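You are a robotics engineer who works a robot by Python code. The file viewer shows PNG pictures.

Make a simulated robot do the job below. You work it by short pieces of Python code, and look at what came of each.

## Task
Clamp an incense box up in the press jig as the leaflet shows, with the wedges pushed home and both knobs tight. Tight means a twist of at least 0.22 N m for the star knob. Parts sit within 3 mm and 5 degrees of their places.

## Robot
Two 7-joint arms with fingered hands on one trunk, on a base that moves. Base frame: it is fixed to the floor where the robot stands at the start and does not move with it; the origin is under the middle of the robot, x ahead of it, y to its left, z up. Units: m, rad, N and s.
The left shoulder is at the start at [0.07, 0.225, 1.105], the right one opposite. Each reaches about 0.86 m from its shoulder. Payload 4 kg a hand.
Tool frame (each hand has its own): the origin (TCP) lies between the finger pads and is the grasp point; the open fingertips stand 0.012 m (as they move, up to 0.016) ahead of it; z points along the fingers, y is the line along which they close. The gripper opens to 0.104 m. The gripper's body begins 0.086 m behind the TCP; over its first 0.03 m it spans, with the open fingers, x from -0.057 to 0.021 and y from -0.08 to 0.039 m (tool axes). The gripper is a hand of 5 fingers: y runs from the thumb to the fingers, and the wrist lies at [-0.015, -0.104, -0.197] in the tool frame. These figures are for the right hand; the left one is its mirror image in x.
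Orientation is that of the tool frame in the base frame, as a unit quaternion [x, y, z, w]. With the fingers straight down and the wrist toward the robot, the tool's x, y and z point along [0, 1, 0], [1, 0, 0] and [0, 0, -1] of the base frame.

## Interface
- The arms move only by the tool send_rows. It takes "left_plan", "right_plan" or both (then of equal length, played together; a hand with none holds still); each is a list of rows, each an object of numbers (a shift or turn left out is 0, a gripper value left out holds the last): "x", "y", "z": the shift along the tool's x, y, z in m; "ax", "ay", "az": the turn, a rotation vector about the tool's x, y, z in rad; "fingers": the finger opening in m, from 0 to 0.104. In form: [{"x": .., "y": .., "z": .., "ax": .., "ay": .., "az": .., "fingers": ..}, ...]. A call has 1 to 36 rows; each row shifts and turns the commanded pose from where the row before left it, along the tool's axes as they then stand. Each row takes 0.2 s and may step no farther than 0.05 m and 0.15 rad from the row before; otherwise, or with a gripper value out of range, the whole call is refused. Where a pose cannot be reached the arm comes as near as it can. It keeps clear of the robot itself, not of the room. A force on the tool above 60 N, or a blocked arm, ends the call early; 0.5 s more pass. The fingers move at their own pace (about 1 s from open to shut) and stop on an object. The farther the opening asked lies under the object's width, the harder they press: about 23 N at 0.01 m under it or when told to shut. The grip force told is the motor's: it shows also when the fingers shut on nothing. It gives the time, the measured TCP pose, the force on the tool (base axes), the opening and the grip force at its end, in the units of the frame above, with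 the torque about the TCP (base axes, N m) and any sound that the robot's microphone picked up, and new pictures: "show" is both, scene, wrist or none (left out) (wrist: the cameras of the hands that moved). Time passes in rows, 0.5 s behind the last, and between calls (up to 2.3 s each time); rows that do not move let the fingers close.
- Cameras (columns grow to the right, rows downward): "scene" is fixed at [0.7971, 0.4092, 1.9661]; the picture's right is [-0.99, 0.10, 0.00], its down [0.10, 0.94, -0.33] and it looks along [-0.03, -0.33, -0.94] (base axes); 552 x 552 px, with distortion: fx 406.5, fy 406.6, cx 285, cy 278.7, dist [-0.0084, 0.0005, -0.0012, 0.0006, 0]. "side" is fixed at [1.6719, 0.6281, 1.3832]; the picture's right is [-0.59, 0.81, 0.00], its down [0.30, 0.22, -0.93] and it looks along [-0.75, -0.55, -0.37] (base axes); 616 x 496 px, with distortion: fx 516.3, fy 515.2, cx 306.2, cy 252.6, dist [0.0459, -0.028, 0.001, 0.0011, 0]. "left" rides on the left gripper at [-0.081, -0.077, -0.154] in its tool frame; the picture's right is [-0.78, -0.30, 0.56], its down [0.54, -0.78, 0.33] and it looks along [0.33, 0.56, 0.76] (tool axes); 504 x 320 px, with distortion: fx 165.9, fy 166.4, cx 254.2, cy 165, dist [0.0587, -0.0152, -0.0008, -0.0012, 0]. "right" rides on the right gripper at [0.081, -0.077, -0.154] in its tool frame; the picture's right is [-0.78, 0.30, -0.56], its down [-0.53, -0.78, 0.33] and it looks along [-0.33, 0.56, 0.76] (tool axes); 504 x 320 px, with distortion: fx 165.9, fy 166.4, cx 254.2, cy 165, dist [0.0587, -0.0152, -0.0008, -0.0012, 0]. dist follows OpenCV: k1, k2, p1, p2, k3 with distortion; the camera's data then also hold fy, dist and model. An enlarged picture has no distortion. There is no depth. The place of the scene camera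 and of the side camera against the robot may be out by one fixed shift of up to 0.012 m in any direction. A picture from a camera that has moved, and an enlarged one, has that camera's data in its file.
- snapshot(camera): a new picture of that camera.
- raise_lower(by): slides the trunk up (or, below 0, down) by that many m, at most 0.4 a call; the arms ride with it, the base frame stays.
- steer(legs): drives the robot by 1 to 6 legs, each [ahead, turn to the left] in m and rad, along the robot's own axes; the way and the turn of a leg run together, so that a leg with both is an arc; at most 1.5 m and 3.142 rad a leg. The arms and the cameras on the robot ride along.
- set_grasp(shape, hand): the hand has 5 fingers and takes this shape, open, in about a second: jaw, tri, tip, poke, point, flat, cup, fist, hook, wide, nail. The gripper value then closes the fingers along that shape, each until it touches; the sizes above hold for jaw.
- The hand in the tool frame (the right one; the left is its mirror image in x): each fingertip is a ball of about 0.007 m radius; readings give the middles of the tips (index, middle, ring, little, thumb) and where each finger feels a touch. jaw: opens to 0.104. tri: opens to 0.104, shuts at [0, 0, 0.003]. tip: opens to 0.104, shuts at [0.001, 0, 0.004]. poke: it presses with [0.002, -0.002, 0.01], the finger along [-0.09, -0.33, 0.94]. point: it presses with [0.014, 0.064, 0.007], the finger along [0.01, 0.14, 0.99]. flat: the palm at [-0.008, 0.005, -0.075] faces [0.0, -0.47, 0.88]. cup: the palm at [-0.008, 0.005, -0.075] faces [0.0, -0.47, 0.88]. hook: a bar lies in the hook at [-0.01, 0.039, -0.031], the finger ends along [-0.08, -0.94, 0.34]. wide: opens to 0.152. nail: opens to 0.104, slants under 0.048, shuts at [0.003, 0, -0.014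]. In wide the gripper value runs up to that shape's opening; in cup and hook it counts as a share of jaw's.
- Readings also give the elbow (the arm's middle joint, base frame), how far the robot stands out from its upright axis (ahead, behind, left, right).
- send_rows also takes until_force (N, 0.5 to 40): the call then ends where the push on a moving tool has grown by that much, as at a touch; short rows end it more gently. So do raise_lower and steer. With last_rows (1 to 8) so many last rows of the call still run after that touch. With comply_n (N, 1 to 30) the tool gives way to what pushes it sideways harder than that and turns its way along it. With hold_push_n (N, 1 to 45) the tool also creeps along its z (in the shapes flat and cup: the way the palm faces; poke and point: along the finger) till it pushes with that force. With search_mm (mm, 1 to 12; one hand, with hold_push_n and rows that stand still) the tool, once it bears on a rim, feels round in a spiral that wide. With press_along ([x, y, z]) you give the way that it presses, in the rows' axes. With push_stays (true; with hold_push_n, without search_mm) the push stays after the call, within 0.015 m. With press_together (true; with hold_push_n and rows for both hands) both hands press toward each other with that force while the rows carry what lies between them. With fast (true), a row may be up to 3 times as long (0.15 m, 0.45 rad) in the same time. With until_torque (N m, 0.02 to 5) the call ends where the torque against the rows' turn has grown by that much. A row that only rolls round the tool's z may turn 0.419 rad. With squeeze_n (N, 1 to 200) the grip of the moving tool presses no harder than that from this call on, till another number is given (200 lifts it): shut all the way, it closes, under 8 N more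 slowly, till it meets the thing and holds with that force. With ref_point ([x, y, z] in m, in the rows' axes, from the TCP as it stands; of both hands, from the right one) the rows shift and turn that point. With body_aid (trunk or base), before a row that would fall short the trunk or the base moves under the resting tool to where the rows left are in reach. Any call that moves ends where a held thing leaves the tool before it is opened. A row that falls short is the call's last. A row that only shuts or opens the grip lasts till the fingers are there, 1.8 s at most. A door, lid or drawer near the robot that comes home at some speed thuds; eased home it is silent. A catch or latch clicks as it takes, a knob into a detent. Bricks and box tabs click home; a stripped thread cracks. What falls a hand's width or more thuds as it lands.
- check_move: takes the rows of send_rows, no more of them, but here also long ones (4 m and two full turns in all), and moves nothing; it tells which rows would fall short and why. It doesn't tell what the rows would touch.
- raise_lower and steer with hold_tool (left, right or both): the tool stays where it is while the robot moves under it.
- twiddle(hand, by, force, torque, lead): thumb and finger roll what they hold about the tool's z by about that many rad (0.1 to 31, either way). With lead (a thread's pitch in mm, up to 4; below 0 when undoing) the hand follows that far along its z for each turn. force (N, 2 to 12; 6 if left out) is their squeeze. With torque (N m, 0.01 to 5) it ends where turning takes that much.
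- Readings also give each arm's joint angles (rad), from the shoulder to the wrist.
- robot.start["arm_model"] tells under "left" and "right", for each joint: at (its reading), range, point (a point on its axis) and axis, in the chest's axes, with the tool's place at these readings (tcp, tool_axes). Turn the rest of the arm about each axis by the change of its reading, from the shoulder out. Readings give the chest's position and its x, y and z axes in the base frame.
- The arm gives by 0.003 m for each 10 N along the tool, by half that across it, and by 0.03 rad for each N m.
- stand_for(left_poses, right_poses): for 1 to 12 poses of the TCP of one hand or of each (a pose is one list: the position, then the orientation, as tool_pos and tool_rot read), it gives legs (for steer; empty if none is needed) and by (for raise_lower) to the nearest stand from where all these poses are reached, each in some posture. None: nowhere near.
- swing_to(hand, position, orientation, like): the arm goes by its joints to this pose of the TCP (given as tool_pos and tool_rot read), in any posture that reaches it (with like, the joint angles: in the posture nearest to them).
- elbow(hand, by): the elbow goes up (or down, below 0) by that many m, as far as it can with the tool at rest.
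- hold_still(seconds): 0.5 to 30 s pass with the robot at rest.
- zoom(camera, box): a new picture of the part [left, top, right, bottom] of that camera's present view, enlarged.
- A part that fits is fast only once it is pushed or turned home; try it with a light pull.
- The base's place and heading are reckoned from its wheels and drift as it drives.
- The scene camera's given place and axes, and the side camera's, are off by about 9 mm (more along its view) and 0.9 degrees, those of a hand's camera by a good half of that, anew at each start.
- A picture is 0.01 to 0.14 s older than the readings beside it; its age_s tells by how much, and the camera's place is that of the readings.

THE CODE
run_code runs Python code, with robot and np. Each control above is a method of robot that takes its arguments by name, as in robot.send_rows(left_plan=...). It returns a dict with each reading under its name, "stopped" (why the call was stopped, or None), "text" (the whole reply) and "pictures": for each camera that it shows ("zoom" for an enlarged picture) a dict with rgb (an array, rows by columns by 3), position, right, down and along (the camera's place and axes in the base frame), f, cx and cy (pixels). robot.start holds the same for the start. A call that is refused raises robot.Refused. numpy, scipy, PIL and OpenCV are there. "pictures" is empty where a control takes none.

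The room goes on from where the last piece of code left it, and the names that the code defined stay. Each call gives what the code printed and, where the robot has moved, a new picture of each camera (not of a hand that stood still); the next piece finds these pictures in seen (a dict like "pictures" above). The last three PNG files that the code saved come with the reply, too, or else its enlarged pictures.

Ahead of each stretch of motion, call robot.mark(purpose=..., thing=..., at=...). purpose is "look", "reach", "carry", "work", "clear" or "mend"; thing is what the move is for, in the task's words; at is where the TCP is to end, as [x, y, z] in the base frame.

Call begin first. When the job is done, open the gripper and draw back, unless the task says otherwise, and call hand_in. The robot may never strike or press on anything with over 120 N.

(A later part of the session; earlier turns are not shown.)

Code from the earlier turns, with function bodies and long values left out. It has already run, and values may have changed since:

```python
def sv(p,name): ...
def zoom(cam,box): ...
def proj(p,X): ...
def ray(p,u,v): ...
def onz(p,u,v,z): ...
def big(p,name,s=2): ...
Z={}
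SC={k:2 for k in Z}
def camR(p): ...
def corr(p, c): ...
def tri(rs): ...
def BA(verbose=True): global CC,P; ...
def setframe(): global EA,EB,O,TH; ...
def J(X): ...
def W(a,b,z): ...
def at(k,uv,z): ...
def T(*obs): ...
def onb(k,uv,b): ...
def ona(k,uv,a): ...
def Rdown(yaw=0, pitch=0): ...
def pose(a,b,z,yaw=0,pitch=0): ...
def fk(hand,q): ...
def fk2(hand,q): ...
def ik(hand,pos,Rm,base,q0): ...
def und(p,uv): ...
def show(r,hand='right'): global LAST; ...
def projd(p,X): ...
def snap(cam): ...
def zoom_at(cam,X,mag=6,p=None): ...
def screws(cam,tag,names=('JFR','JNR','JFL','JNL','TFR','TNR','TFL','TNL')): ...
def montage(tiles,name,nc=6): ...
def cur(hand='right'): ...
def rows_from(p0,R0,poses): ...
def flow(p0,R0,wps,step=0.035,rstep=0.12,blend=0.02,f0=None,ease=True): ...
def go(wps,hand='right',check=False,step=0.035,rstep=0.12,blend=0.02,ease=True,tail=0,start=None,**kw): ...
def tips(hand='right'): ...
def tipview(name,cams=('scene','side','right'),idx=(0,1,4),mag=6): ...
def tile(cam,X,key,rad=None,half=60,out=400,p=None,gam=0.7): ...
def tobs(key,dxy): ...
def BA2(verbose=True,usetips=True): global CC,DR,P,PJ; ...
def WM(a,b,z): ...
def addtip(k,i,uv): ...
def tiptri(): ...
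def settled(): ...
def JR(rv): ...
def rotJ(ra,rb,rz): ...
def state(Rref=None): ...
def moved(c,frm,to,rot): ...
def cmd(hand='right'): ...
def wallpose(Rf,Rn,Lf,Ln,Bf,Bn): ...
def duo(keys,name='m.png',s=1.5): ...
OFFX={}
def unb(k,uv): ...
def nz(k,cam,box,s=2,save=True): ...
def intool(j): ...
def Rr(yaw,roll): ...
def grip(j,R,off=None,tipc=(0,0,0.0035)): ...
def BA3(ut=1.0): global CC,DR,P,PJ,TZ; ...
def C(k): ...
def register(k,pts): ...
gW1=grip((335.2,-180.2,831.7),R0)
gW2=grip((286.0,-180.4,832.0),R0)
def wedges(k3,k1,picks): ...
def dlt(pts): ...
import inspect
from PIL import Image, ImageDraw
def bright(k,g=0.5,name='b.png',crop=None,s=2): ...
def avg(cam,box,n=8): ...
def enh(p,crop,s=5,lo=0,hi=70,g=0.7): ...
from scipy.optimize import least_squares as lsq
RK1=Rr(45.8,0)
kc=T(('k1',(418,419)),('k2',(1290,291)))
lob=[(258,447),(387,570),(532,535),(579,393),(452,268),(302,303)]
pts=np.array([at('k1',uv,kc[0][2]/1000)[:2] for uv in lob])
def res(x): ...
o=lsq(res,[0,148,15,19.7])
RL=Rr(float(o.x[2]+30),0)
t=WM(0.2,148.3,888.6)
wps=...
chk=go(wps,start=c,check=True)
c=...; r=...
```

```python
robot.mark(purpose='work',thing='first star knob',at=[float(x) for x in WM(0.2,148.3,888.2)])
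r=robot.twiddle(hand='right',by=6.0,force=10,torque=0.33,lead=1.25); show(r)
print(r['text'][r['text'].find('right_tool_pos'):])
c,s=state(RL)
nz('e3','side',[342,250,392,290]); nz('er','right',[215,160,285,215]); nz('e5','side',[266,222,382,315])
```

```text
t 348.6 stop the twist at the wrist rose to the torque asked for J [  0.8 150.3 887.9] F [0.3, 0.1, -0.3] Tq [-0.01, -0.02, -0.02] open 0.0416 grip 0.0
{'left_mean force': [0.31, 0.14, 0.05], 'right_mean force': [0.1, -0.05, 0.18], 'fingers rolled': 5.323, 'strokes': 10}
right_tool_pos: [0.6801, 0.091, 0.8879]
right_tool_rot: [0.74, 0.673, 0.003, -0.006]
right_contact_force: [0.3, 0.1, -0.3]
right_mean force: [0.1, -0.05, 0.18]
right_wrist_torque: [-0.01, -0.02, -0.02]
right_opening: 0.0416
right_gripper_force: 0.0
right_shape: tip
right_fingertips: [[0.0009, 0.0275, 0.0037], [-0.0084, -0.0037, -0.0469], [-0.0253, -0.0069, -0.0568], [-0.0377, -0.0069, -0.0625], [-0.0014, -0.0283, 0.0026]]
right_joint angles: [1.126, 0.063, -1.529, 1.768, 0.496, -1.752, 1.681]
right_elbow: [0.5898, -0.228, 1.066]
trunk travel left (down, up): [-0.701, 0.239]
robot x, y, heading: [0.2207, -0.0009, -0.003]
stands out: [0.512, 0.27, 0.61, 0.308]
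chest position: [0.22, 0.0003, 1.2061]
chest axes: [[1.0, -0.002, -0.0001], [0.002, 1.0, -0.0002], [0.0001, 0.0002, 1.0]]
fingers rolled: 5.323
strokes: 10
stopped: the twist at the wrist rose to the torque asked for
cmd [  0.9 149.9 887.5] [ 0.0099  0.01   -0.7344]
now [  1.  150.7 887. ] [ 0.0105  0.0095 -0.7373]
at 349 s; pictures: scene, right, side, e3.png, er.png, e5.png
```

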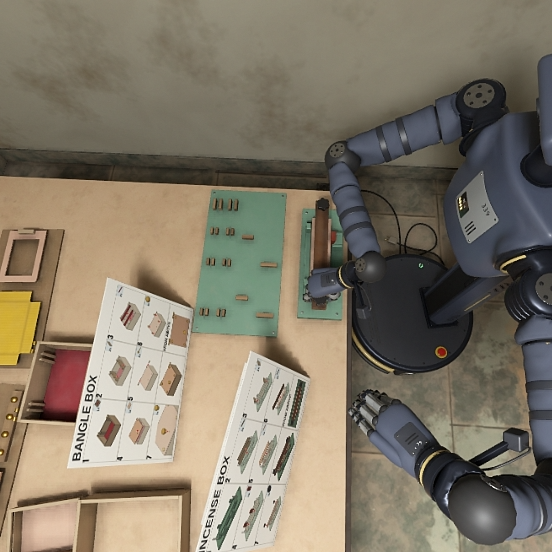

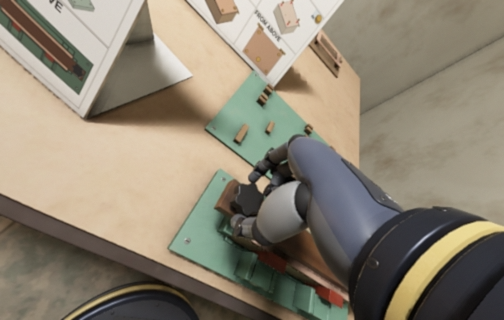

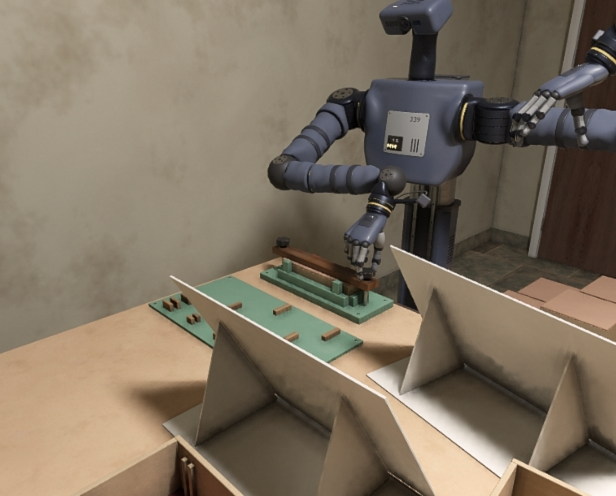

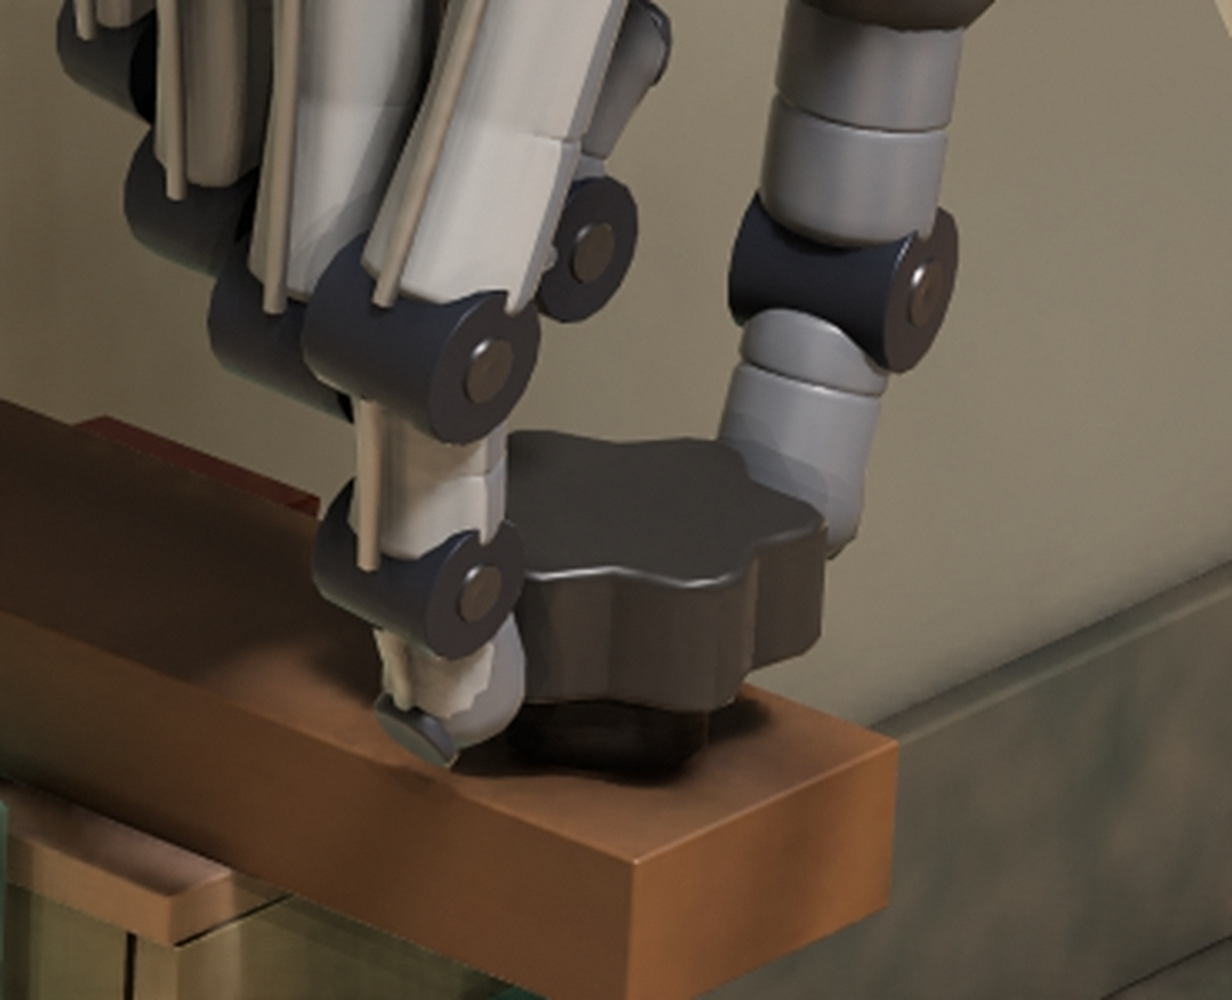

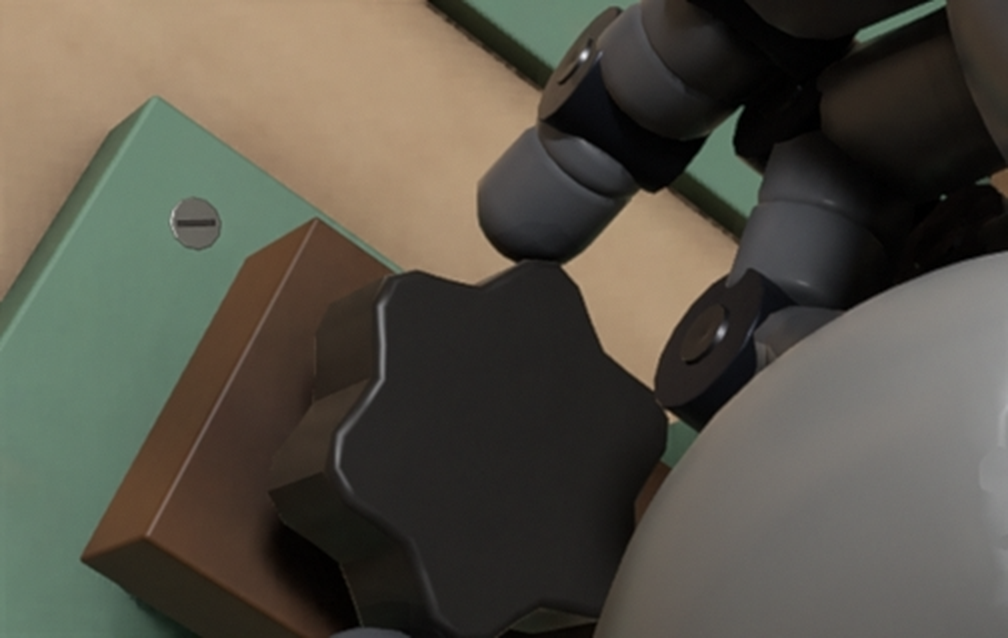

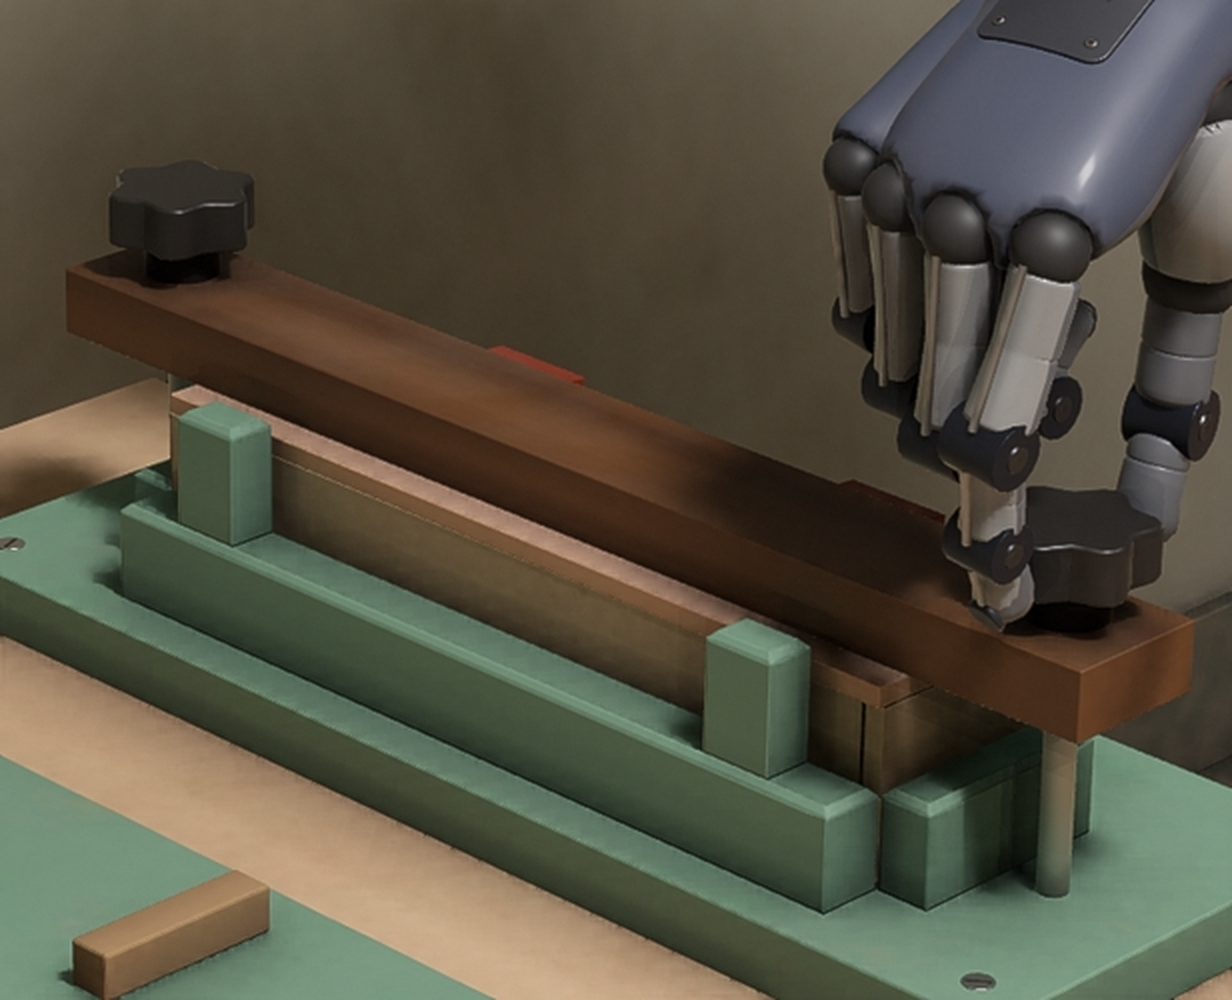

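```python
c=cmd()
t=WM(-100,-240,1020); RE=Rr(35,0)
wps=[(c[0]+np.array([0,0,0.012]),c[1],0.06),(c[0]+np.array([0,0,0.06]),c[1],0.09),(WM(-40,0,1000),Rr(20,0),0.104),(t,RE,0.104)]
chk=go(wps,start=c,check=True); print(chk)
if 'every row is in reach' in str(chk):
    robot.mark(purpose='clear',thing='press jig',at=[float(x) for x in t])
    r=go(wps,start=c)
    nz('f2','side',[262,222,392,322]); nz('f1','scene',[262,192,392,326])
```

```text
right hand would fall short: row 9, 10, 11, 12, 13, 14, 15, 16 (row 9: joint 4 at its end (1 is at the shoulder); short by 0.009 m and 0.017 rad; the last pose is in reach with the trunk moved by -0.15 m; with body_aid the robot looks for a place from which the rows are in reach)
right fingertips at the last pose, as now bent (base frame): [[0.541, -0.265, 1.016], [0.515, -0.286, 1.067], [0.52, -0.303, 1.077], [0.525, -0.313, 1.083], [0.49, -0.29, 1.017]]
at 349 s; pictures: scene, side
```

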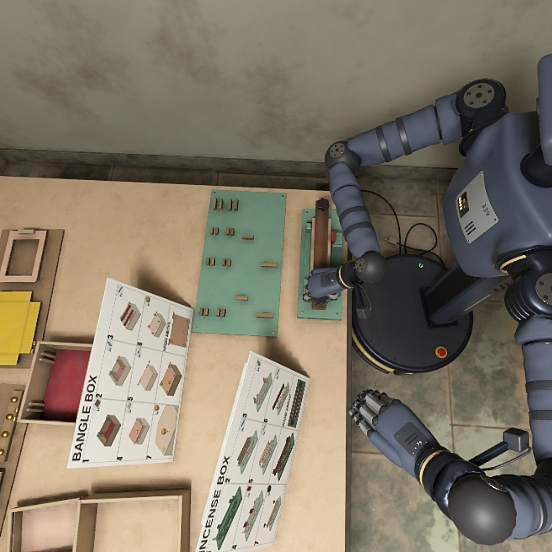

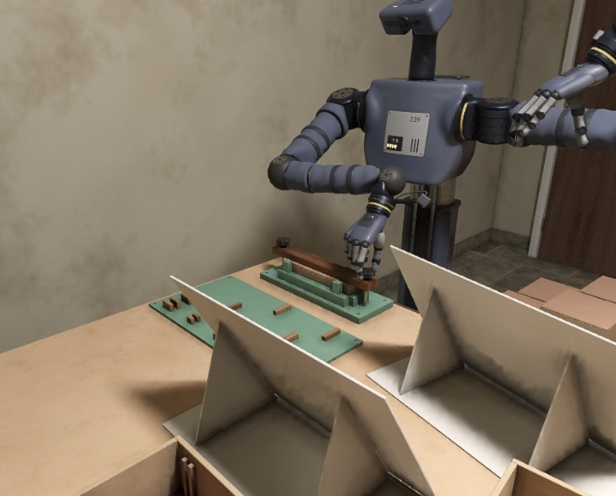

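```python
c=cmd()
t=WM(50,-260,1020); RE=Rr(40,0)
wps=[(c[0]+np.array([0,0,0.012]),c[1],0.06),(c[0]+np.array([0,0,0.06]),c[1],0.09),(WM(35,0,1000),Rr(24,0),0.104),(t,RE,0.104)]
chk=go(wps,start=c,check=True); print(chk)
if 'every row is in reach' in str(chk):
    robot.mark(purpose='clear',thing='press jig',at=[float(x) for x in t])
    r=go(wps,start=c)
    nz('f2','side',[262,222,392,322]); nz('f1','scene',[256,192,390,326])
```

```text
every row is in reach
right fingertips at the last pose, as now bent (base frame): [[0.684, -0.308, 1.016], [0.661, -0.331, 1.067], [0.667, -0.347, 1.077], [0.673, -0.357, 1.083], [0.636, -0.338, 1.017]]
t 352.3 stop None J [  50.1 -259.4 1021.3] F [0.2, 0.0, 0.1] Tq [0.02, -0.04, -0.02] open 0.1001 grip 0.2
{"right joints allow a turn about the tool's z of": [2.443, -3.316]}
at 352 s; pictures: scene, right, side, f2.png, f1.png
```

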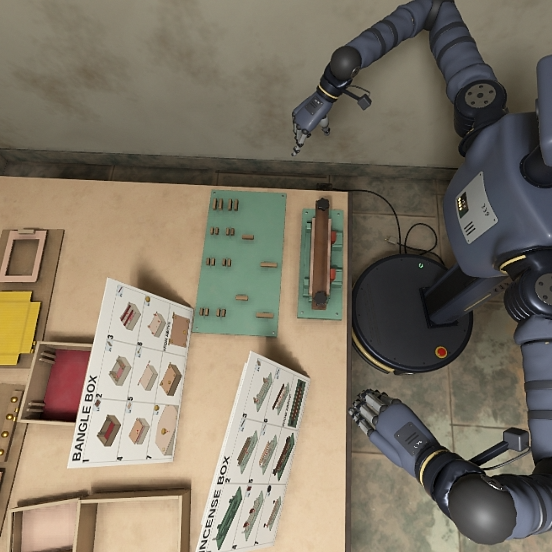

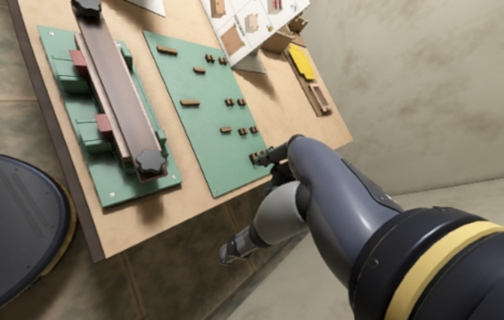

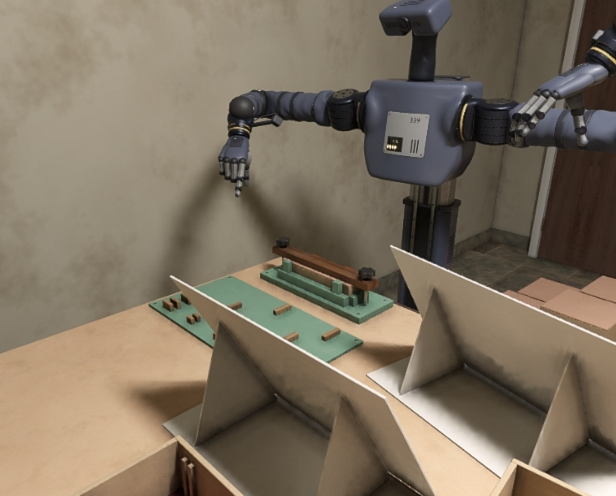

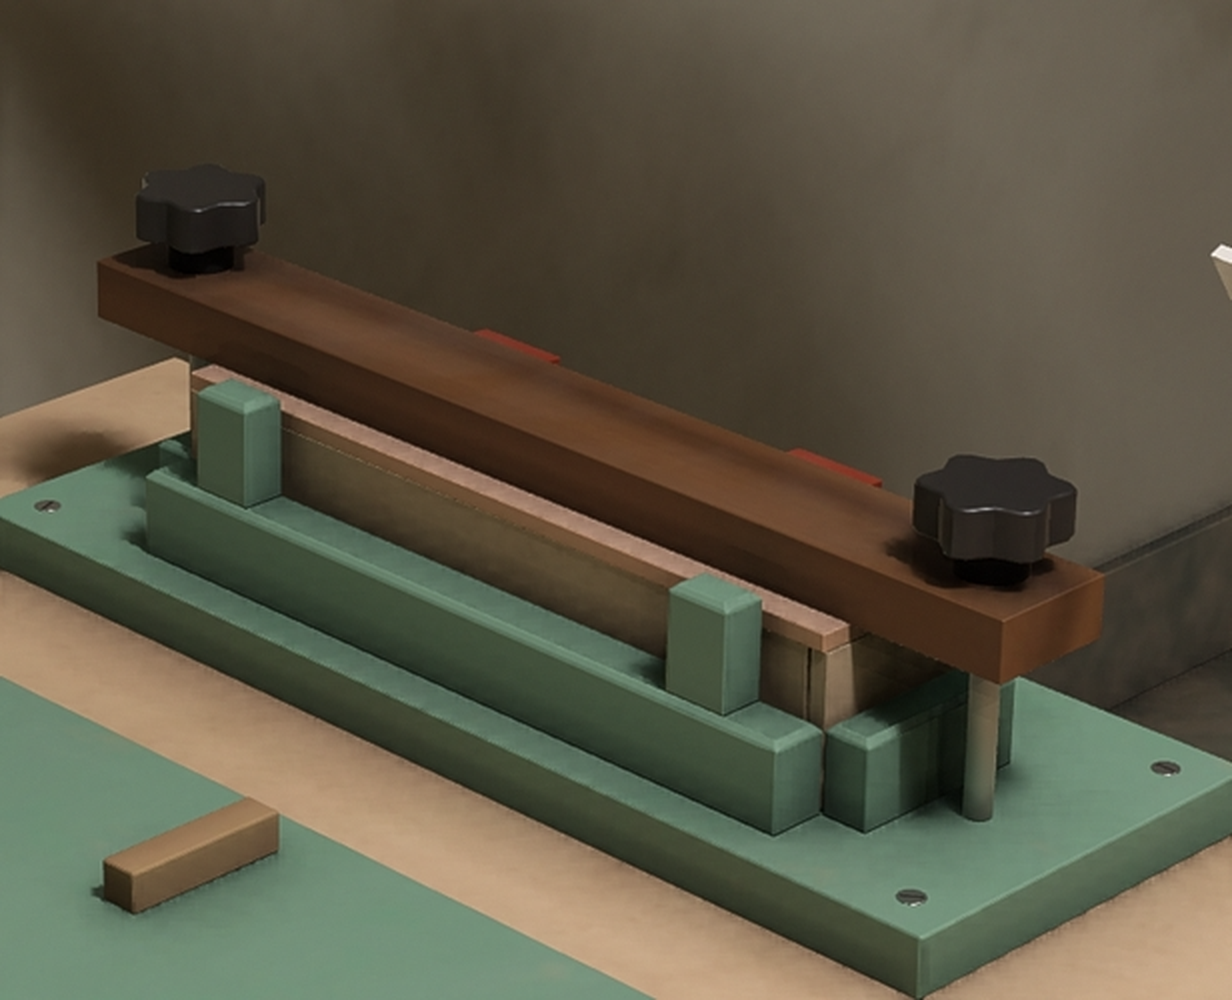

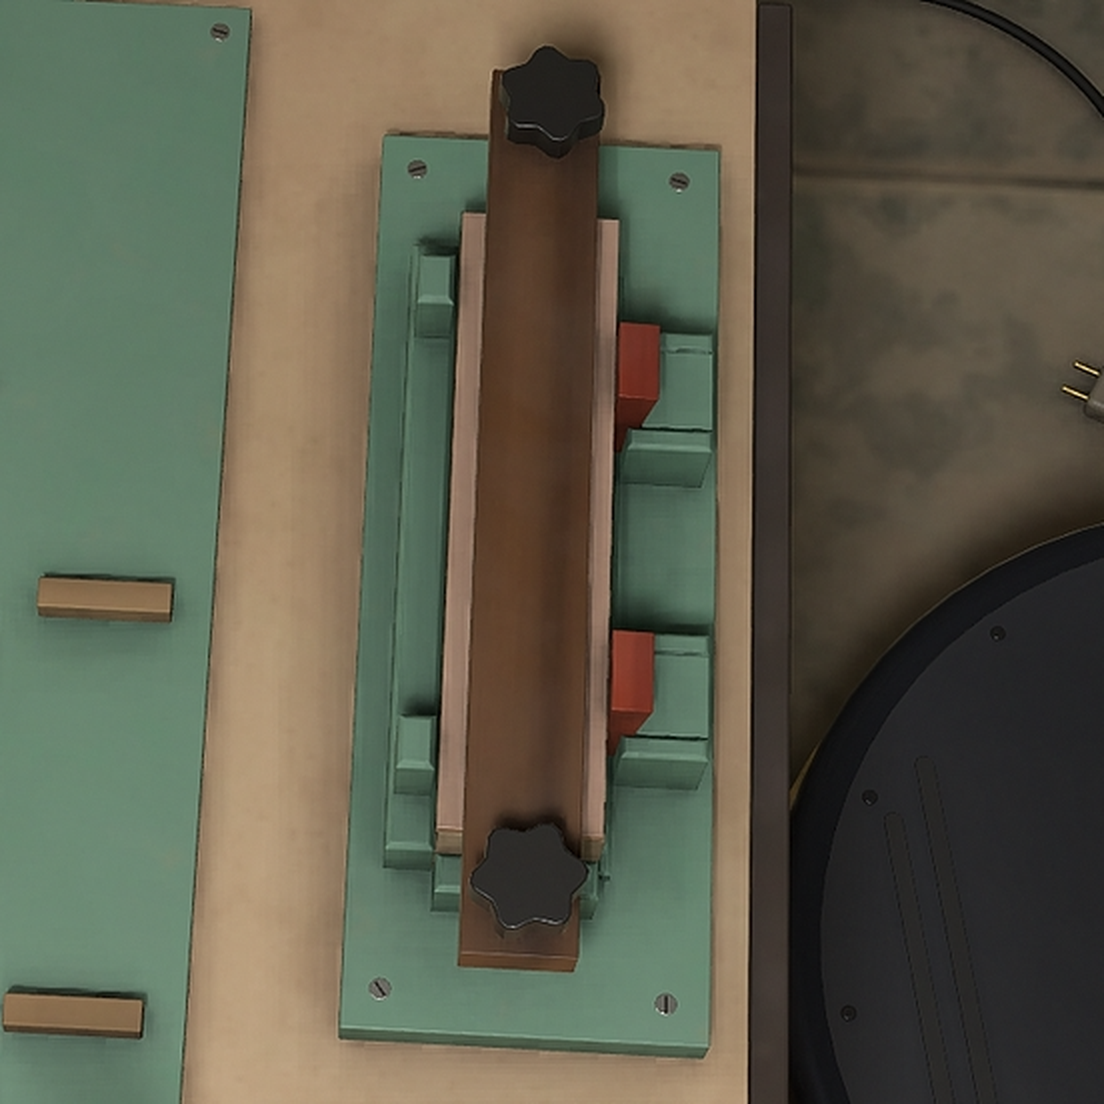

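```python
print(list(Z.keys()))
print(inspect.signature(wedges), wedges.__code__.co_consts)
nz('w1','scene',[318,258,354,294],save=False); nz('w2','side',[330,254,370,286],save=False)
duo(['w1','w2'],name='wl.png',s=1.5)
nz('w3','scene',[318,220,354,256],save=False); nz('w4','side',[296,242,336,274],save=False)
duo(['w3','w4'],name='wr.png',s=1.5)
nz('wh','right',[45,30,150,170])
```

```text
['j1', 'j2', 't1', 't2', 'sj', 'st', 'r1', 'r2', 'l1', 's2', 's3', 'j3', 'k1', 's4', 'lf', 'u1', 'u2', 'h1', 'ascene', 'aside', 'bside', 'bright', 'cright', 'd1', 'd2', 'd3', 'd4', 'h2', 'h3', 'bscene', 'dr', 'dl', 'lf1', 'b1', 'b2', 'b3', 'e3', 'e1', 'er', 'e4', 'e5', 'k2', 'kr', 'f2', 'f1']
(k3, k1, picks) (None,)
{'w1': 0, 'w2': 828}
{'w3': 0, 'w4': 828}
at 352 s; pictures: wl.png, wr.png, wh.png
```

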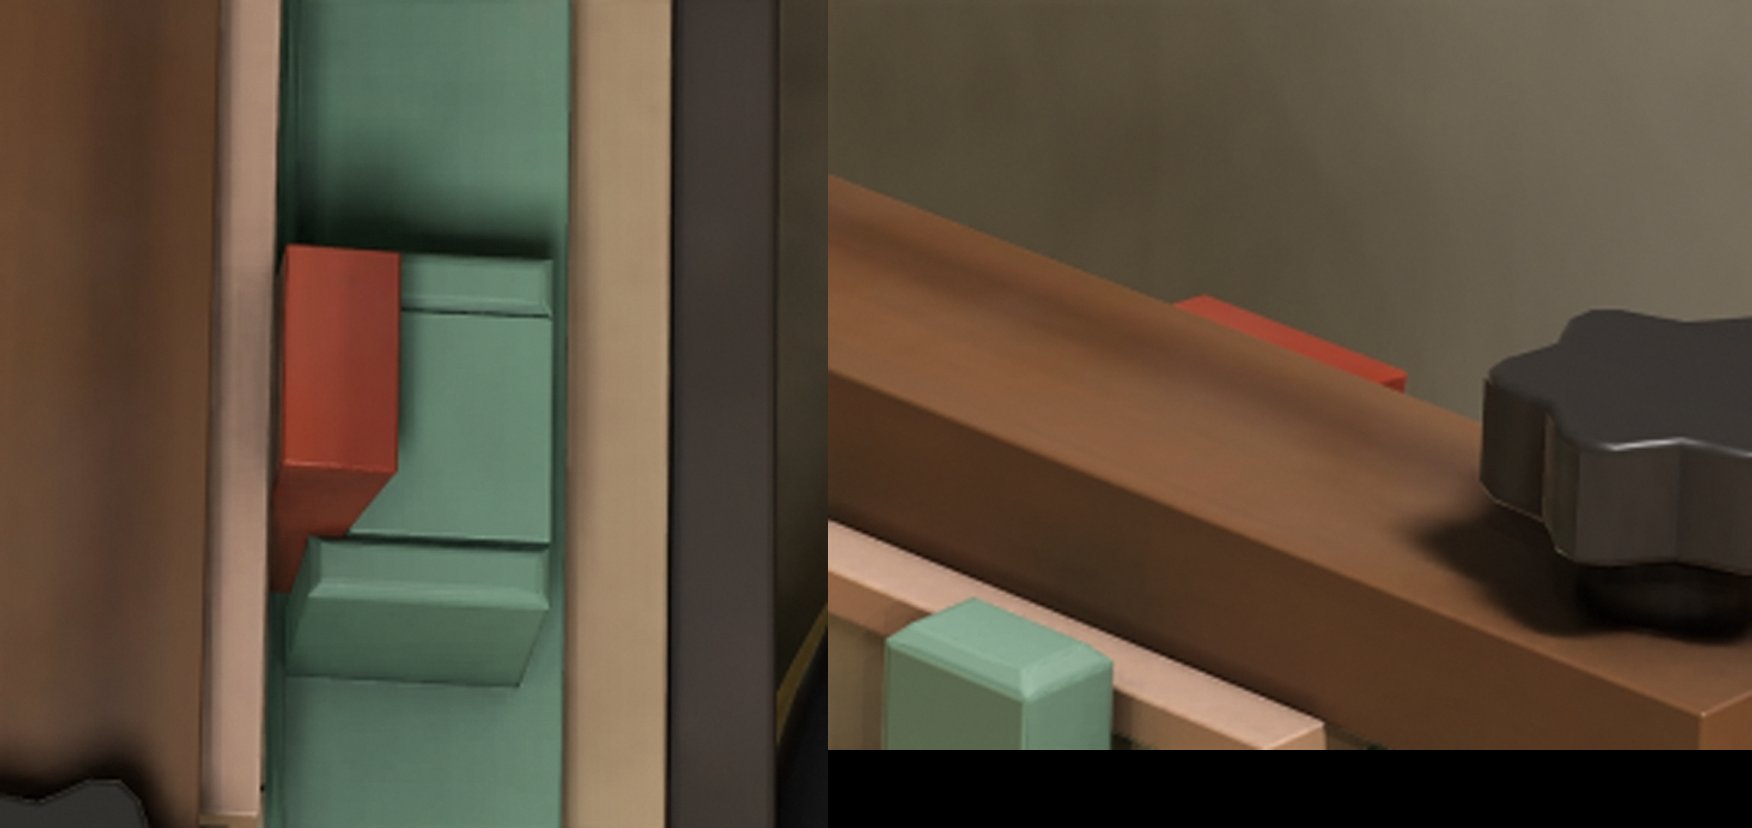

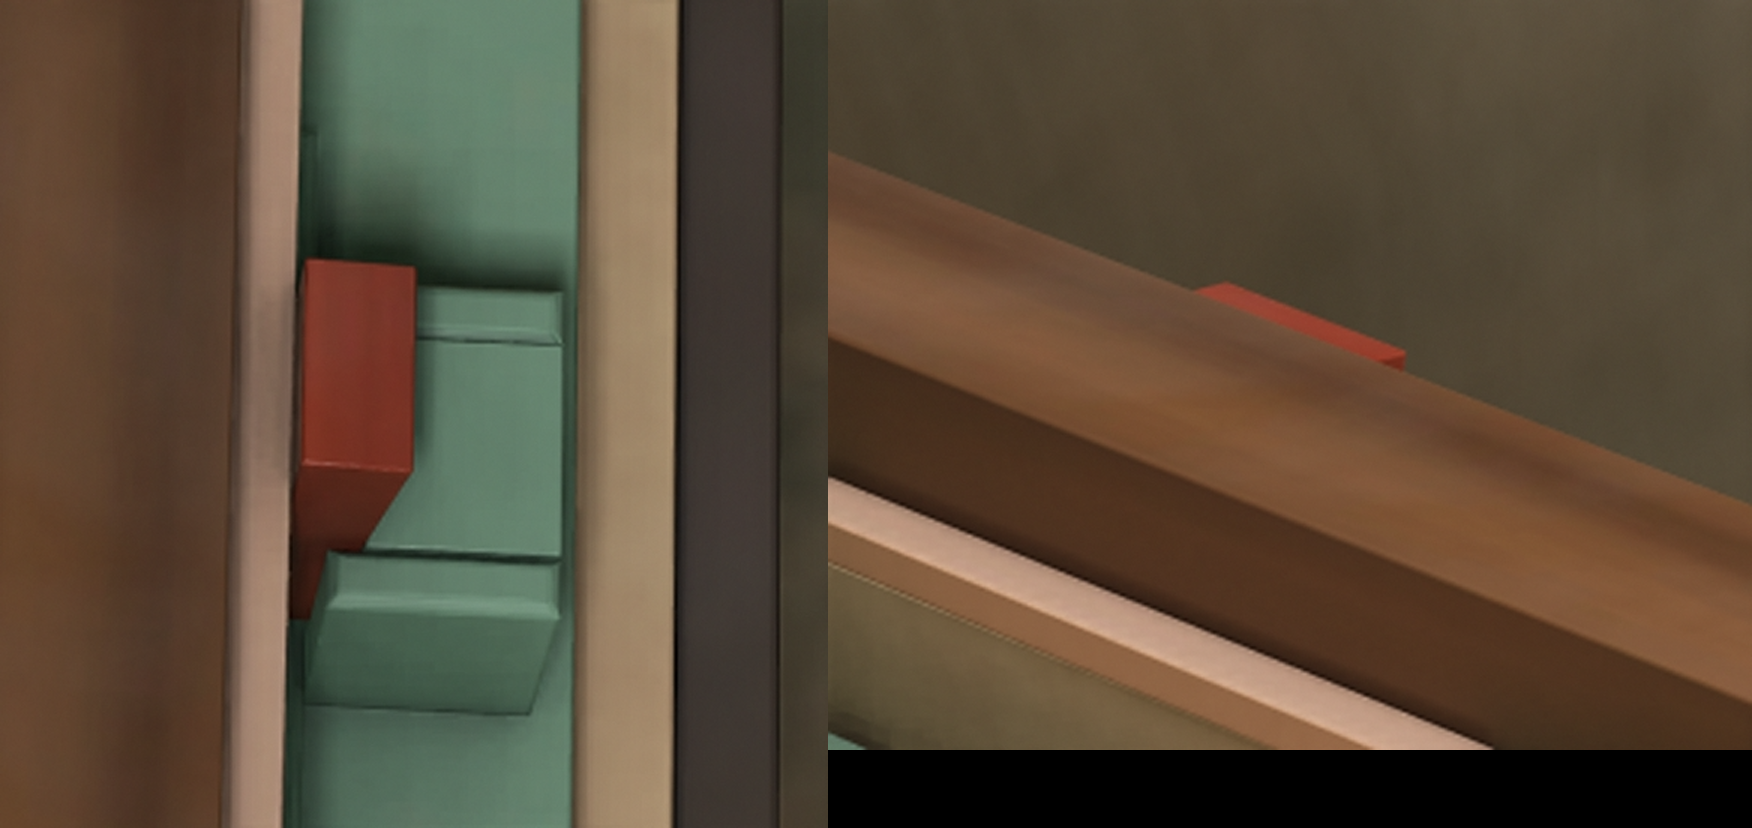

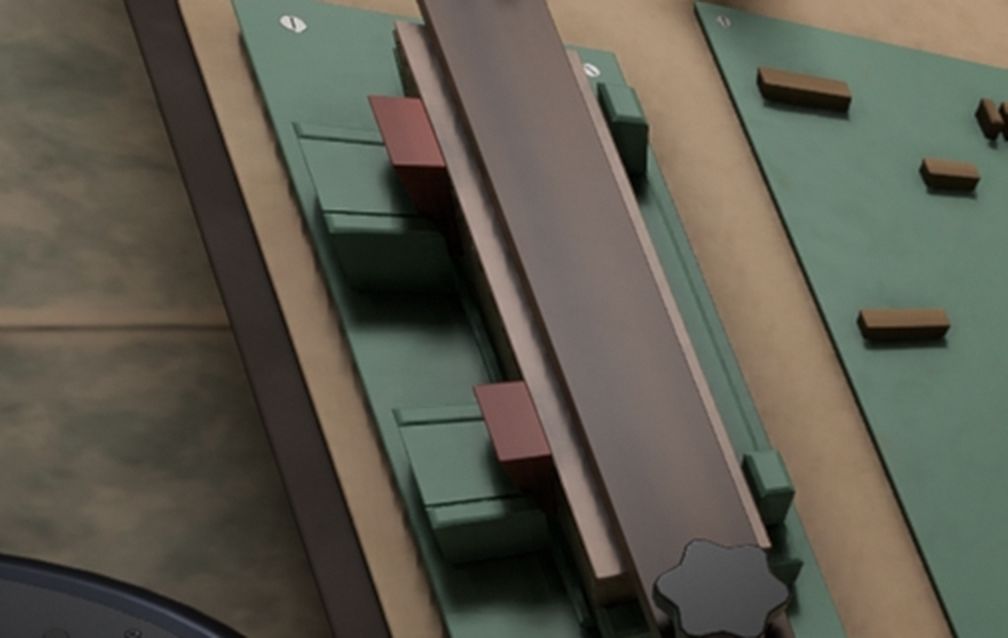

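```python
print('L',T(('w1',(400,254)),('w2',(1205,296))),T(('w1',(397,471)),('w2',(1407,375))))
print('R',T(('w3',(416,267)),('w4',(1227,283))),T(('w3',(413,471)),('w4',(1405,353))))
for k in ('d1','d2','d3','d4','b1','b2','b3','h1','h2','h3'):
    p=Z[k]; print(k,np.round(p['position'],2),round(p['f']),p['rgb'].shape,round(p['cx']),round(p['cy']),np.round(p['along'],3))
# before / after at the same view
nz('e3','side',[342,250,392,290],save=False)
A=Z['d3']['rgb'];B=Z['e3']['rgb']
def cr(a): return Image.fromarray(a[190:290,20:200]).resize((1080,600),Image.BICUBIC).point(lambda v:min(255,int(255*(v/140)**0.7)))
im=Image.new('RGB',(1080,1200)); im.paste(cr(A),(0,0)); im.paste(cr(B),(0,600)); im.save('cmp.png')
```

```text
L (array([-43.9,  45.9, 855.1]), array([0., 0.])) (array([-44.1,  75.1, 854.7]), array([0.1, 0.1]))
R (array([-44. , -74.4, 855.1]), array([0., 0.])) (array([-44.1, -45.1, 854.8]), array([0., 0.]))
d1 [0.8  0.41 1.97] 5605 (552, 552, 3) -207 51 [-0.033 -0.327 -0.944]
d2 [0.8  0.41 1.97] 6179 (552, 552, 3) -225 -17 [-0.033 -0.327 -0.944]
d3 [1.67 0.63 1.38] 6373 (500, 616, 3) -442 35 [-0.753 -0.545 -0.368]
d4 [1.67 0.63 1.38] 6363 (500, 616, 3) -231 -88 [-0.753 -0.545 -0.368]
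b1 [0.8  0.41 1.97] 4488 (552, 552, 3) 696 813 [-0.033 -0.327 -0.944]
b2 [0.8  0.41 1.97] 4481 (552, 552, 3) 805 -69 [-0.033 -0.327 -0.944]
b3 [1.67 0.63 1.38] 2448 (500, 616, 3) 479 -128 [-0.753 -0.545 -0.368]
h1 [1.67 0.63 1.38] 2166 (500, 616, 3) 292 889 [-0.753 -0.545 -0.368]
h2 [0.8  0.41 1.97] 4488 (552, 552, 3) -276 592 [-0.033 -0.327 -0.944]
h3 [0.52 0.45 1.37] 1086 (319, 504, 3) -234 638 [ 0.571 -0.312 -0.759]
at 352 s; pictures: cmp.png
```

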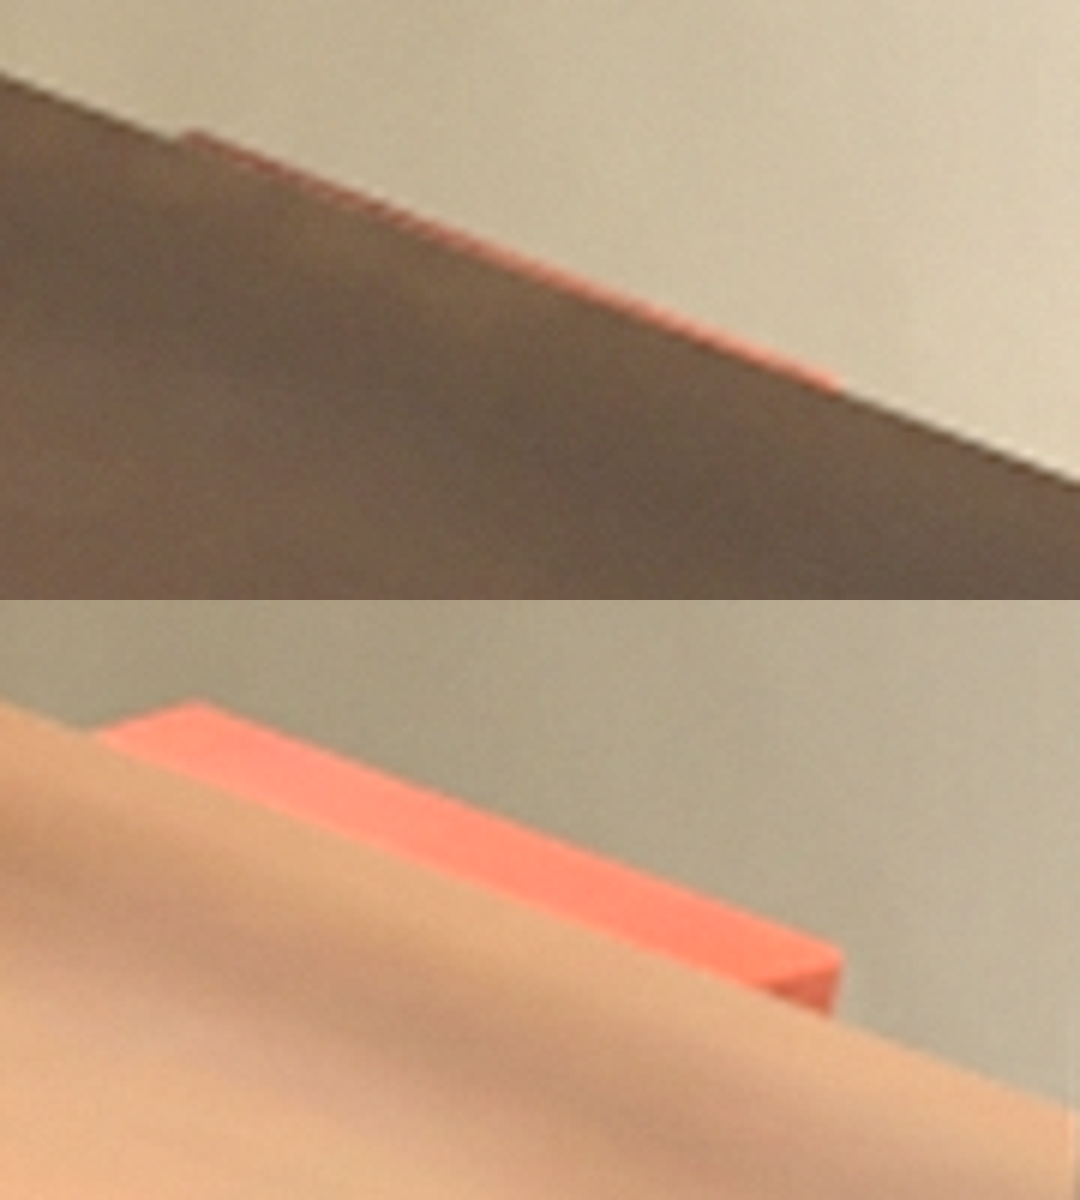

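```python
def ed(k,u,v,b):  # raw-pixel ray against plane b (mm)
    s=SC.get(k,2); ox=OFFX.get(k,0)
    zs=np.array([0.850,0.860]); P_=[at(k,(u*s+ox,v*s),z) for z in zs]
    f=(b-P_[0][1])/(P_[1][1]-P_[0][1]); return np.round(P_[0]+f*(P_[1]-P_[0]),2)
print('before',ed('d3',20+192/6,190+128/6,45.9),ed('d3',20+838/6,190+378/6,75.1))
print('after ',ed('e3',20+200/6,190+100/6,45.9),ed('e3',20+843/6,190+353/6,75.1))
ims=[Image.fromarray(Z[k]['rgb']) for k in ('d2','d4','h2','h3','dr','dl')]
Wd=Image.new('RGB',(616*3,552*2))
for i,m in enumerate(ims): Wd.paste(m,(616*(i%3),552*(i//3)))
Wd.save('old.png')
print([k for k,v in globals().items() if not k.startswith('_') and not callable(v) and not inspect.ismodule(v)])
```

```text
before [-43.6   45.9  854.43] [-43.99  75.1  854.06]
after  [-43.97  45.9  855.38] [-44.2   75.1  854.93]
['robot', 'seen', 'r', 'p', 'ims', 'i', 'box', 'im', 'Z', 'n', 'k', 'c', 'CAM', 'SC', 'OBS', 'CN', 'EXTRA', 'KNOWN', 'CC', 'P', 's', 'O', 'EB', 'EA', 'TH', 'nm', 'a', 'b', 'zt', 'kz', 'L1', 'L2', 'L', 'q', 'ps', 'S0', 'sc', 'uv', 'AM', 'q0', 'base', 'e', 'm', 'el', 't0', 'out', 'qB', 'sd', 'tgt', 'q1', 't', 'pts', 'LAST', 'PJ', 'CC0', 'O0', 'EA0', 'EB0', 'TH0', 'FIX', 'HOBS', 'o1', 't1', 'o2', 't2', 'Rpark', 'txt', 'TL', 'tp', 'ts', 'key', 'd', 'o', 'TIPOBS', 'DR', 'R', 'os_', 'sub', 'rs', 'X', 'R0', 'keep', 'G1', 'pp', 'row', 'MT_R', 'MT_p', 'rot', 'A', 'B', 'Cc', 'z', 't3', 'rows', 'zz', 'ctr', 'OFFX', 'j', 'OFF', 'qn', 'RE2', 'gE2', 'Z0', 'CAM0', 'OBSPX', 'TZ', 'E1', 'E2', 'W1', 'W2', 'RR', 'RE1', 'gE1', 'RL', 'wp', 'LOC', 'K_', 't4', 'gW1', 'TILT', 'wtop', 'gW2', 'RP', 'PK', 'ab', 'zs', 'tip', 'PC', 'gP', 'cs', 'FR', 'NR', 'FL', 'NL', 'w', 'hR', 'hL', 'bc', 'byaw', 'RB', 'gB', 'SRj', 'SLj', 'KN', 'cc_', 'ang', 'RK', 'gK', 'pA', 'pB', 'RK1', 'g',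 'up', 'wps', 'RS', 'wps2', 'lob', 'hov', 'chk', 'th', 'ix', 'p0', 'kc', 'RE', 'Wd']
at 352 s; pictures: old.png
```

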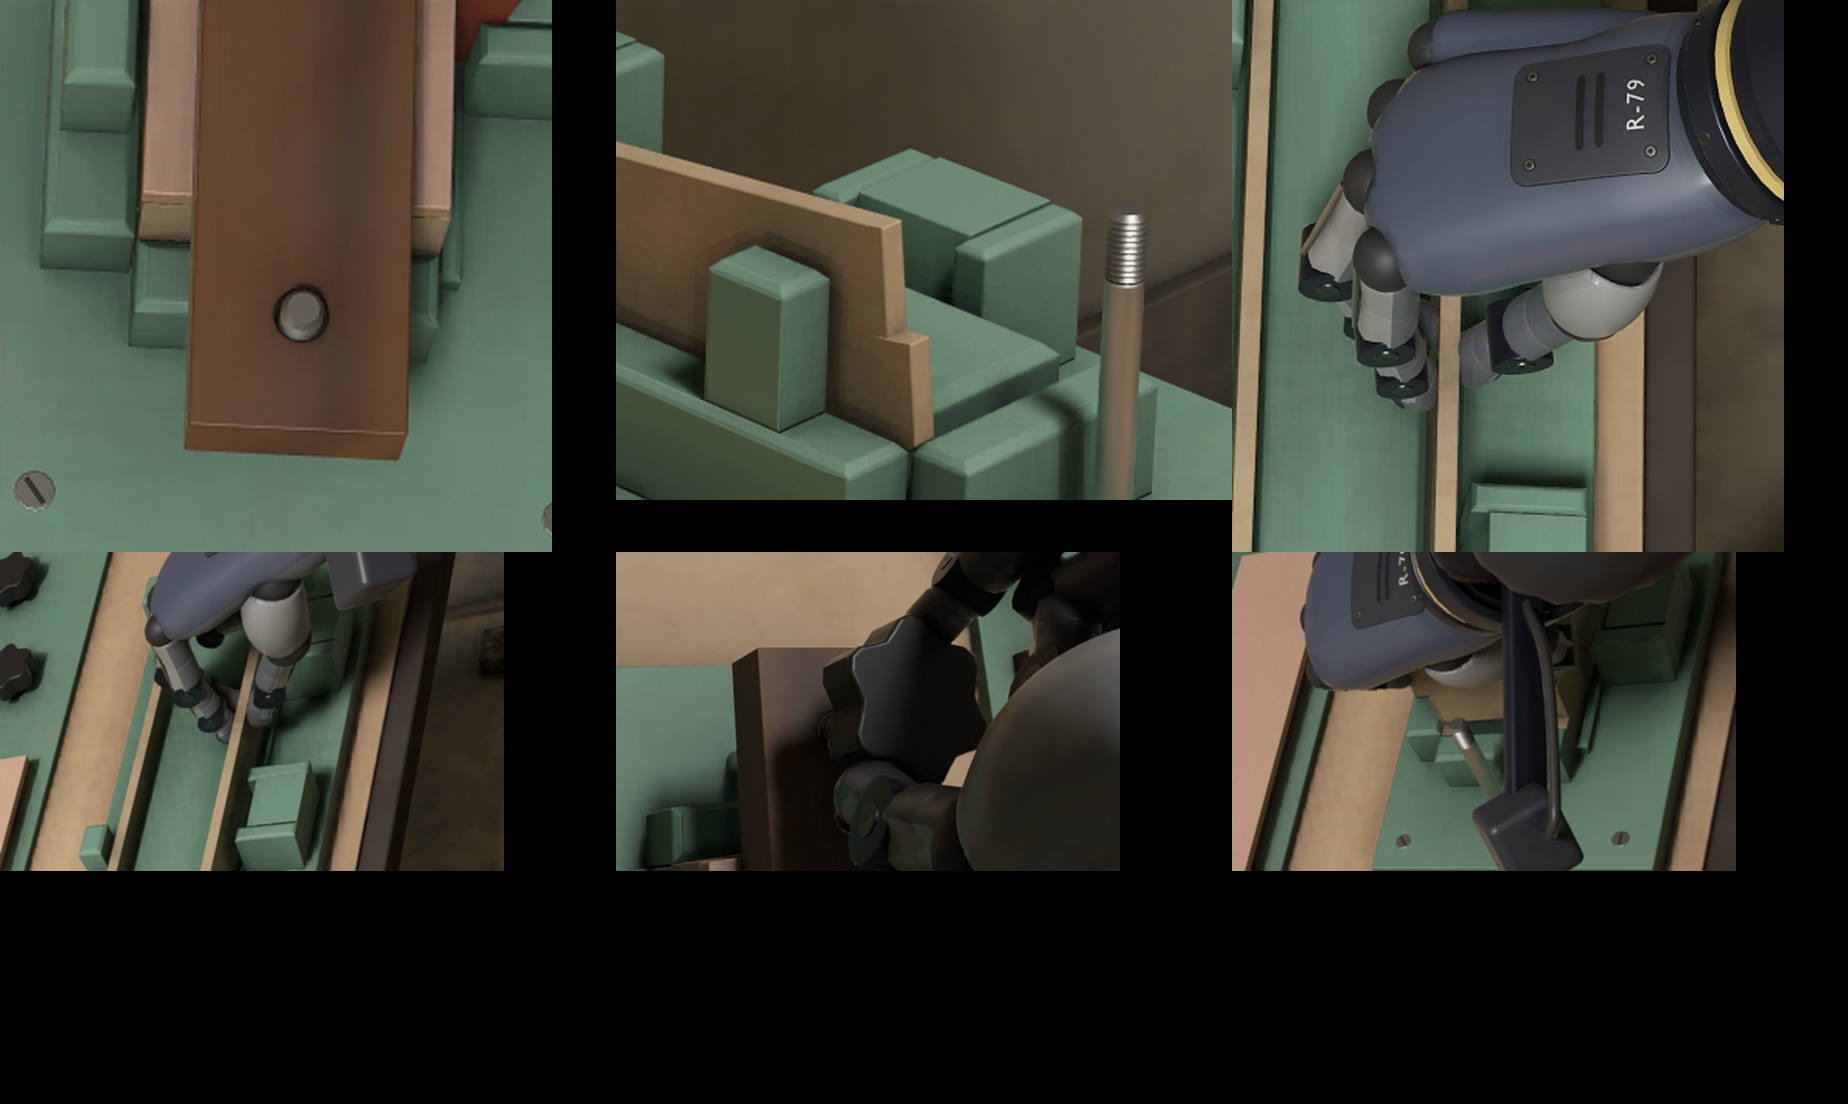

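```python
for n in ('wtop','PK','W1','W2','TILT','RP','gW1','gW2','tip','LOC'):
    v=globals()[n]; print(n, v if not callable(v) else 'fn')
print('gW1',J(gW1),'gW2',J(gW2))
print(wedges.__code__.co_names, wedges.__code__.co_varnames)
```

```text
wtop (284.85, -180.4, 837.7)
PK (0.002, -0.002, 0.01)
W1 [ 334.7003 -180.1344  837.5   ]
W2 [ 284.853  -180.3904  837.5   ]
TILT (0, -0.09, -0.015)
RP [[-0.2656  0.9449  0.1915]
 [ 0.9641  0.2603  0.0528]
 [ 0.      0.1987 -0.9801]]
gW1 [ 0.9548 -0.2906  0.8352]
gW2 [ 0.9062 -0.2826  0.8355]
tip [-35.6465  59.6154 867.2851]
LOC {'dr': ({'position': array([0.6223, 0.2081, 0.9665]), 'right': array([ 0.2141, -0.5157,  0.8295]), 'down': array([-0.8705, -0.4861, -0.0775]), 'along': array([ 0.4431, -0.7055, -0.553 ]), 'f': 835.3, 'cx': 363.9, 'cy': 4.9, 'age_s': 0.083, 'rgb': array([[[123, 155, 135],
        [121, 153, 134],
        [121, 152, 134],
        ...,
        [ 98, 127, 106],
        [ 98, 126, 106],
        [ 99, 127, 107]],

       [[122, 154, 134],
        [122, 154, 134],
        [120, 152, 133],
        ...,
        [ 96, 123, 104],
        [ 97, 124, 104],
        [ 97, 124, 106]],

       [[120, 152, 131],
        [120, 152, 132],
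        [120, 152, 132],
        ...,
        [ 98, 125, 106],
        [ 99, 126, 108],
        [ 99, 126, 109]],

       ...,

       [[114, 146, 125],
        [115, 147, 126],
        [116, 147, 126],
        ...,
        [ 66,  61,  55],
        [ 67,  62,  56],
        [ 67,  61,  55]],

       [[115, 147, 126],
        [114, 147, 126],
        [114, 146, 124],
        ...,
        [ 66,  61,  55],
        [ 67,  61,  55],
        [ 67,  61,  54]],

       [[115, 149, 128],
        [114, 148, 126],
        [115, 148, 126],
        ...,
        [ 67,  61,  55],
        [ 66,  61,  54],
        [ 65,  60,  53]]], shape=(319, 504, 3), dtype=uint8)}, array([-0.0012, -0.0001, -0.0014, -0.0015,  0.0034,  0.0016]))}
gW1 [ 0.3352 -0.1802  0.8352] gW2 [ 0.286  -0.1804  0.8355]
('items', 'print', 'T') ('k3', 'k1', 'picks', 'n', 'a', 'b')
at 352 s; pictures: none, as the robot has not moved
```

```python
nz('g2','scene',[300,280,336,316],save=False)
print(Z['g2']['f'],Z['g2']['cx'],Z['g2']['cy'],Z['d2']['f'],Z['d2']['cx'],Z['d2']['cy'])
def cr(a,b,s=6): return Image.fromarray(a[b[1]:b[3],b[0]:b[2]]).resize(((b[2]-b[0])*s,(b[3]-b[1])*s),Image.BICUBIC)
b=(390,0,540,300)
im=Image.new('RGB',(1200,1200)); im.paste(cr(Z['d2']['rgb'],b,4),(0,0)); im.paste(cr(Z['g2']['rgb'],b,4),(600,0)); im.save('cmp.png')
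b=(100,120,220,290)
im=Image.new('RGB',(1440,1020)); im.paste(cr(Z['d2']['rgb'],b,6),(0,0)); im.paste(cr(Z['g2']['rgb'],b,6),(720,0)); im.save('cmp2.png')
```

```text
6179.0 -226.0 -17.4 6179.0 -225.4 -17.4
at 352 s; pictures: cmp.png, cmp2.png
```

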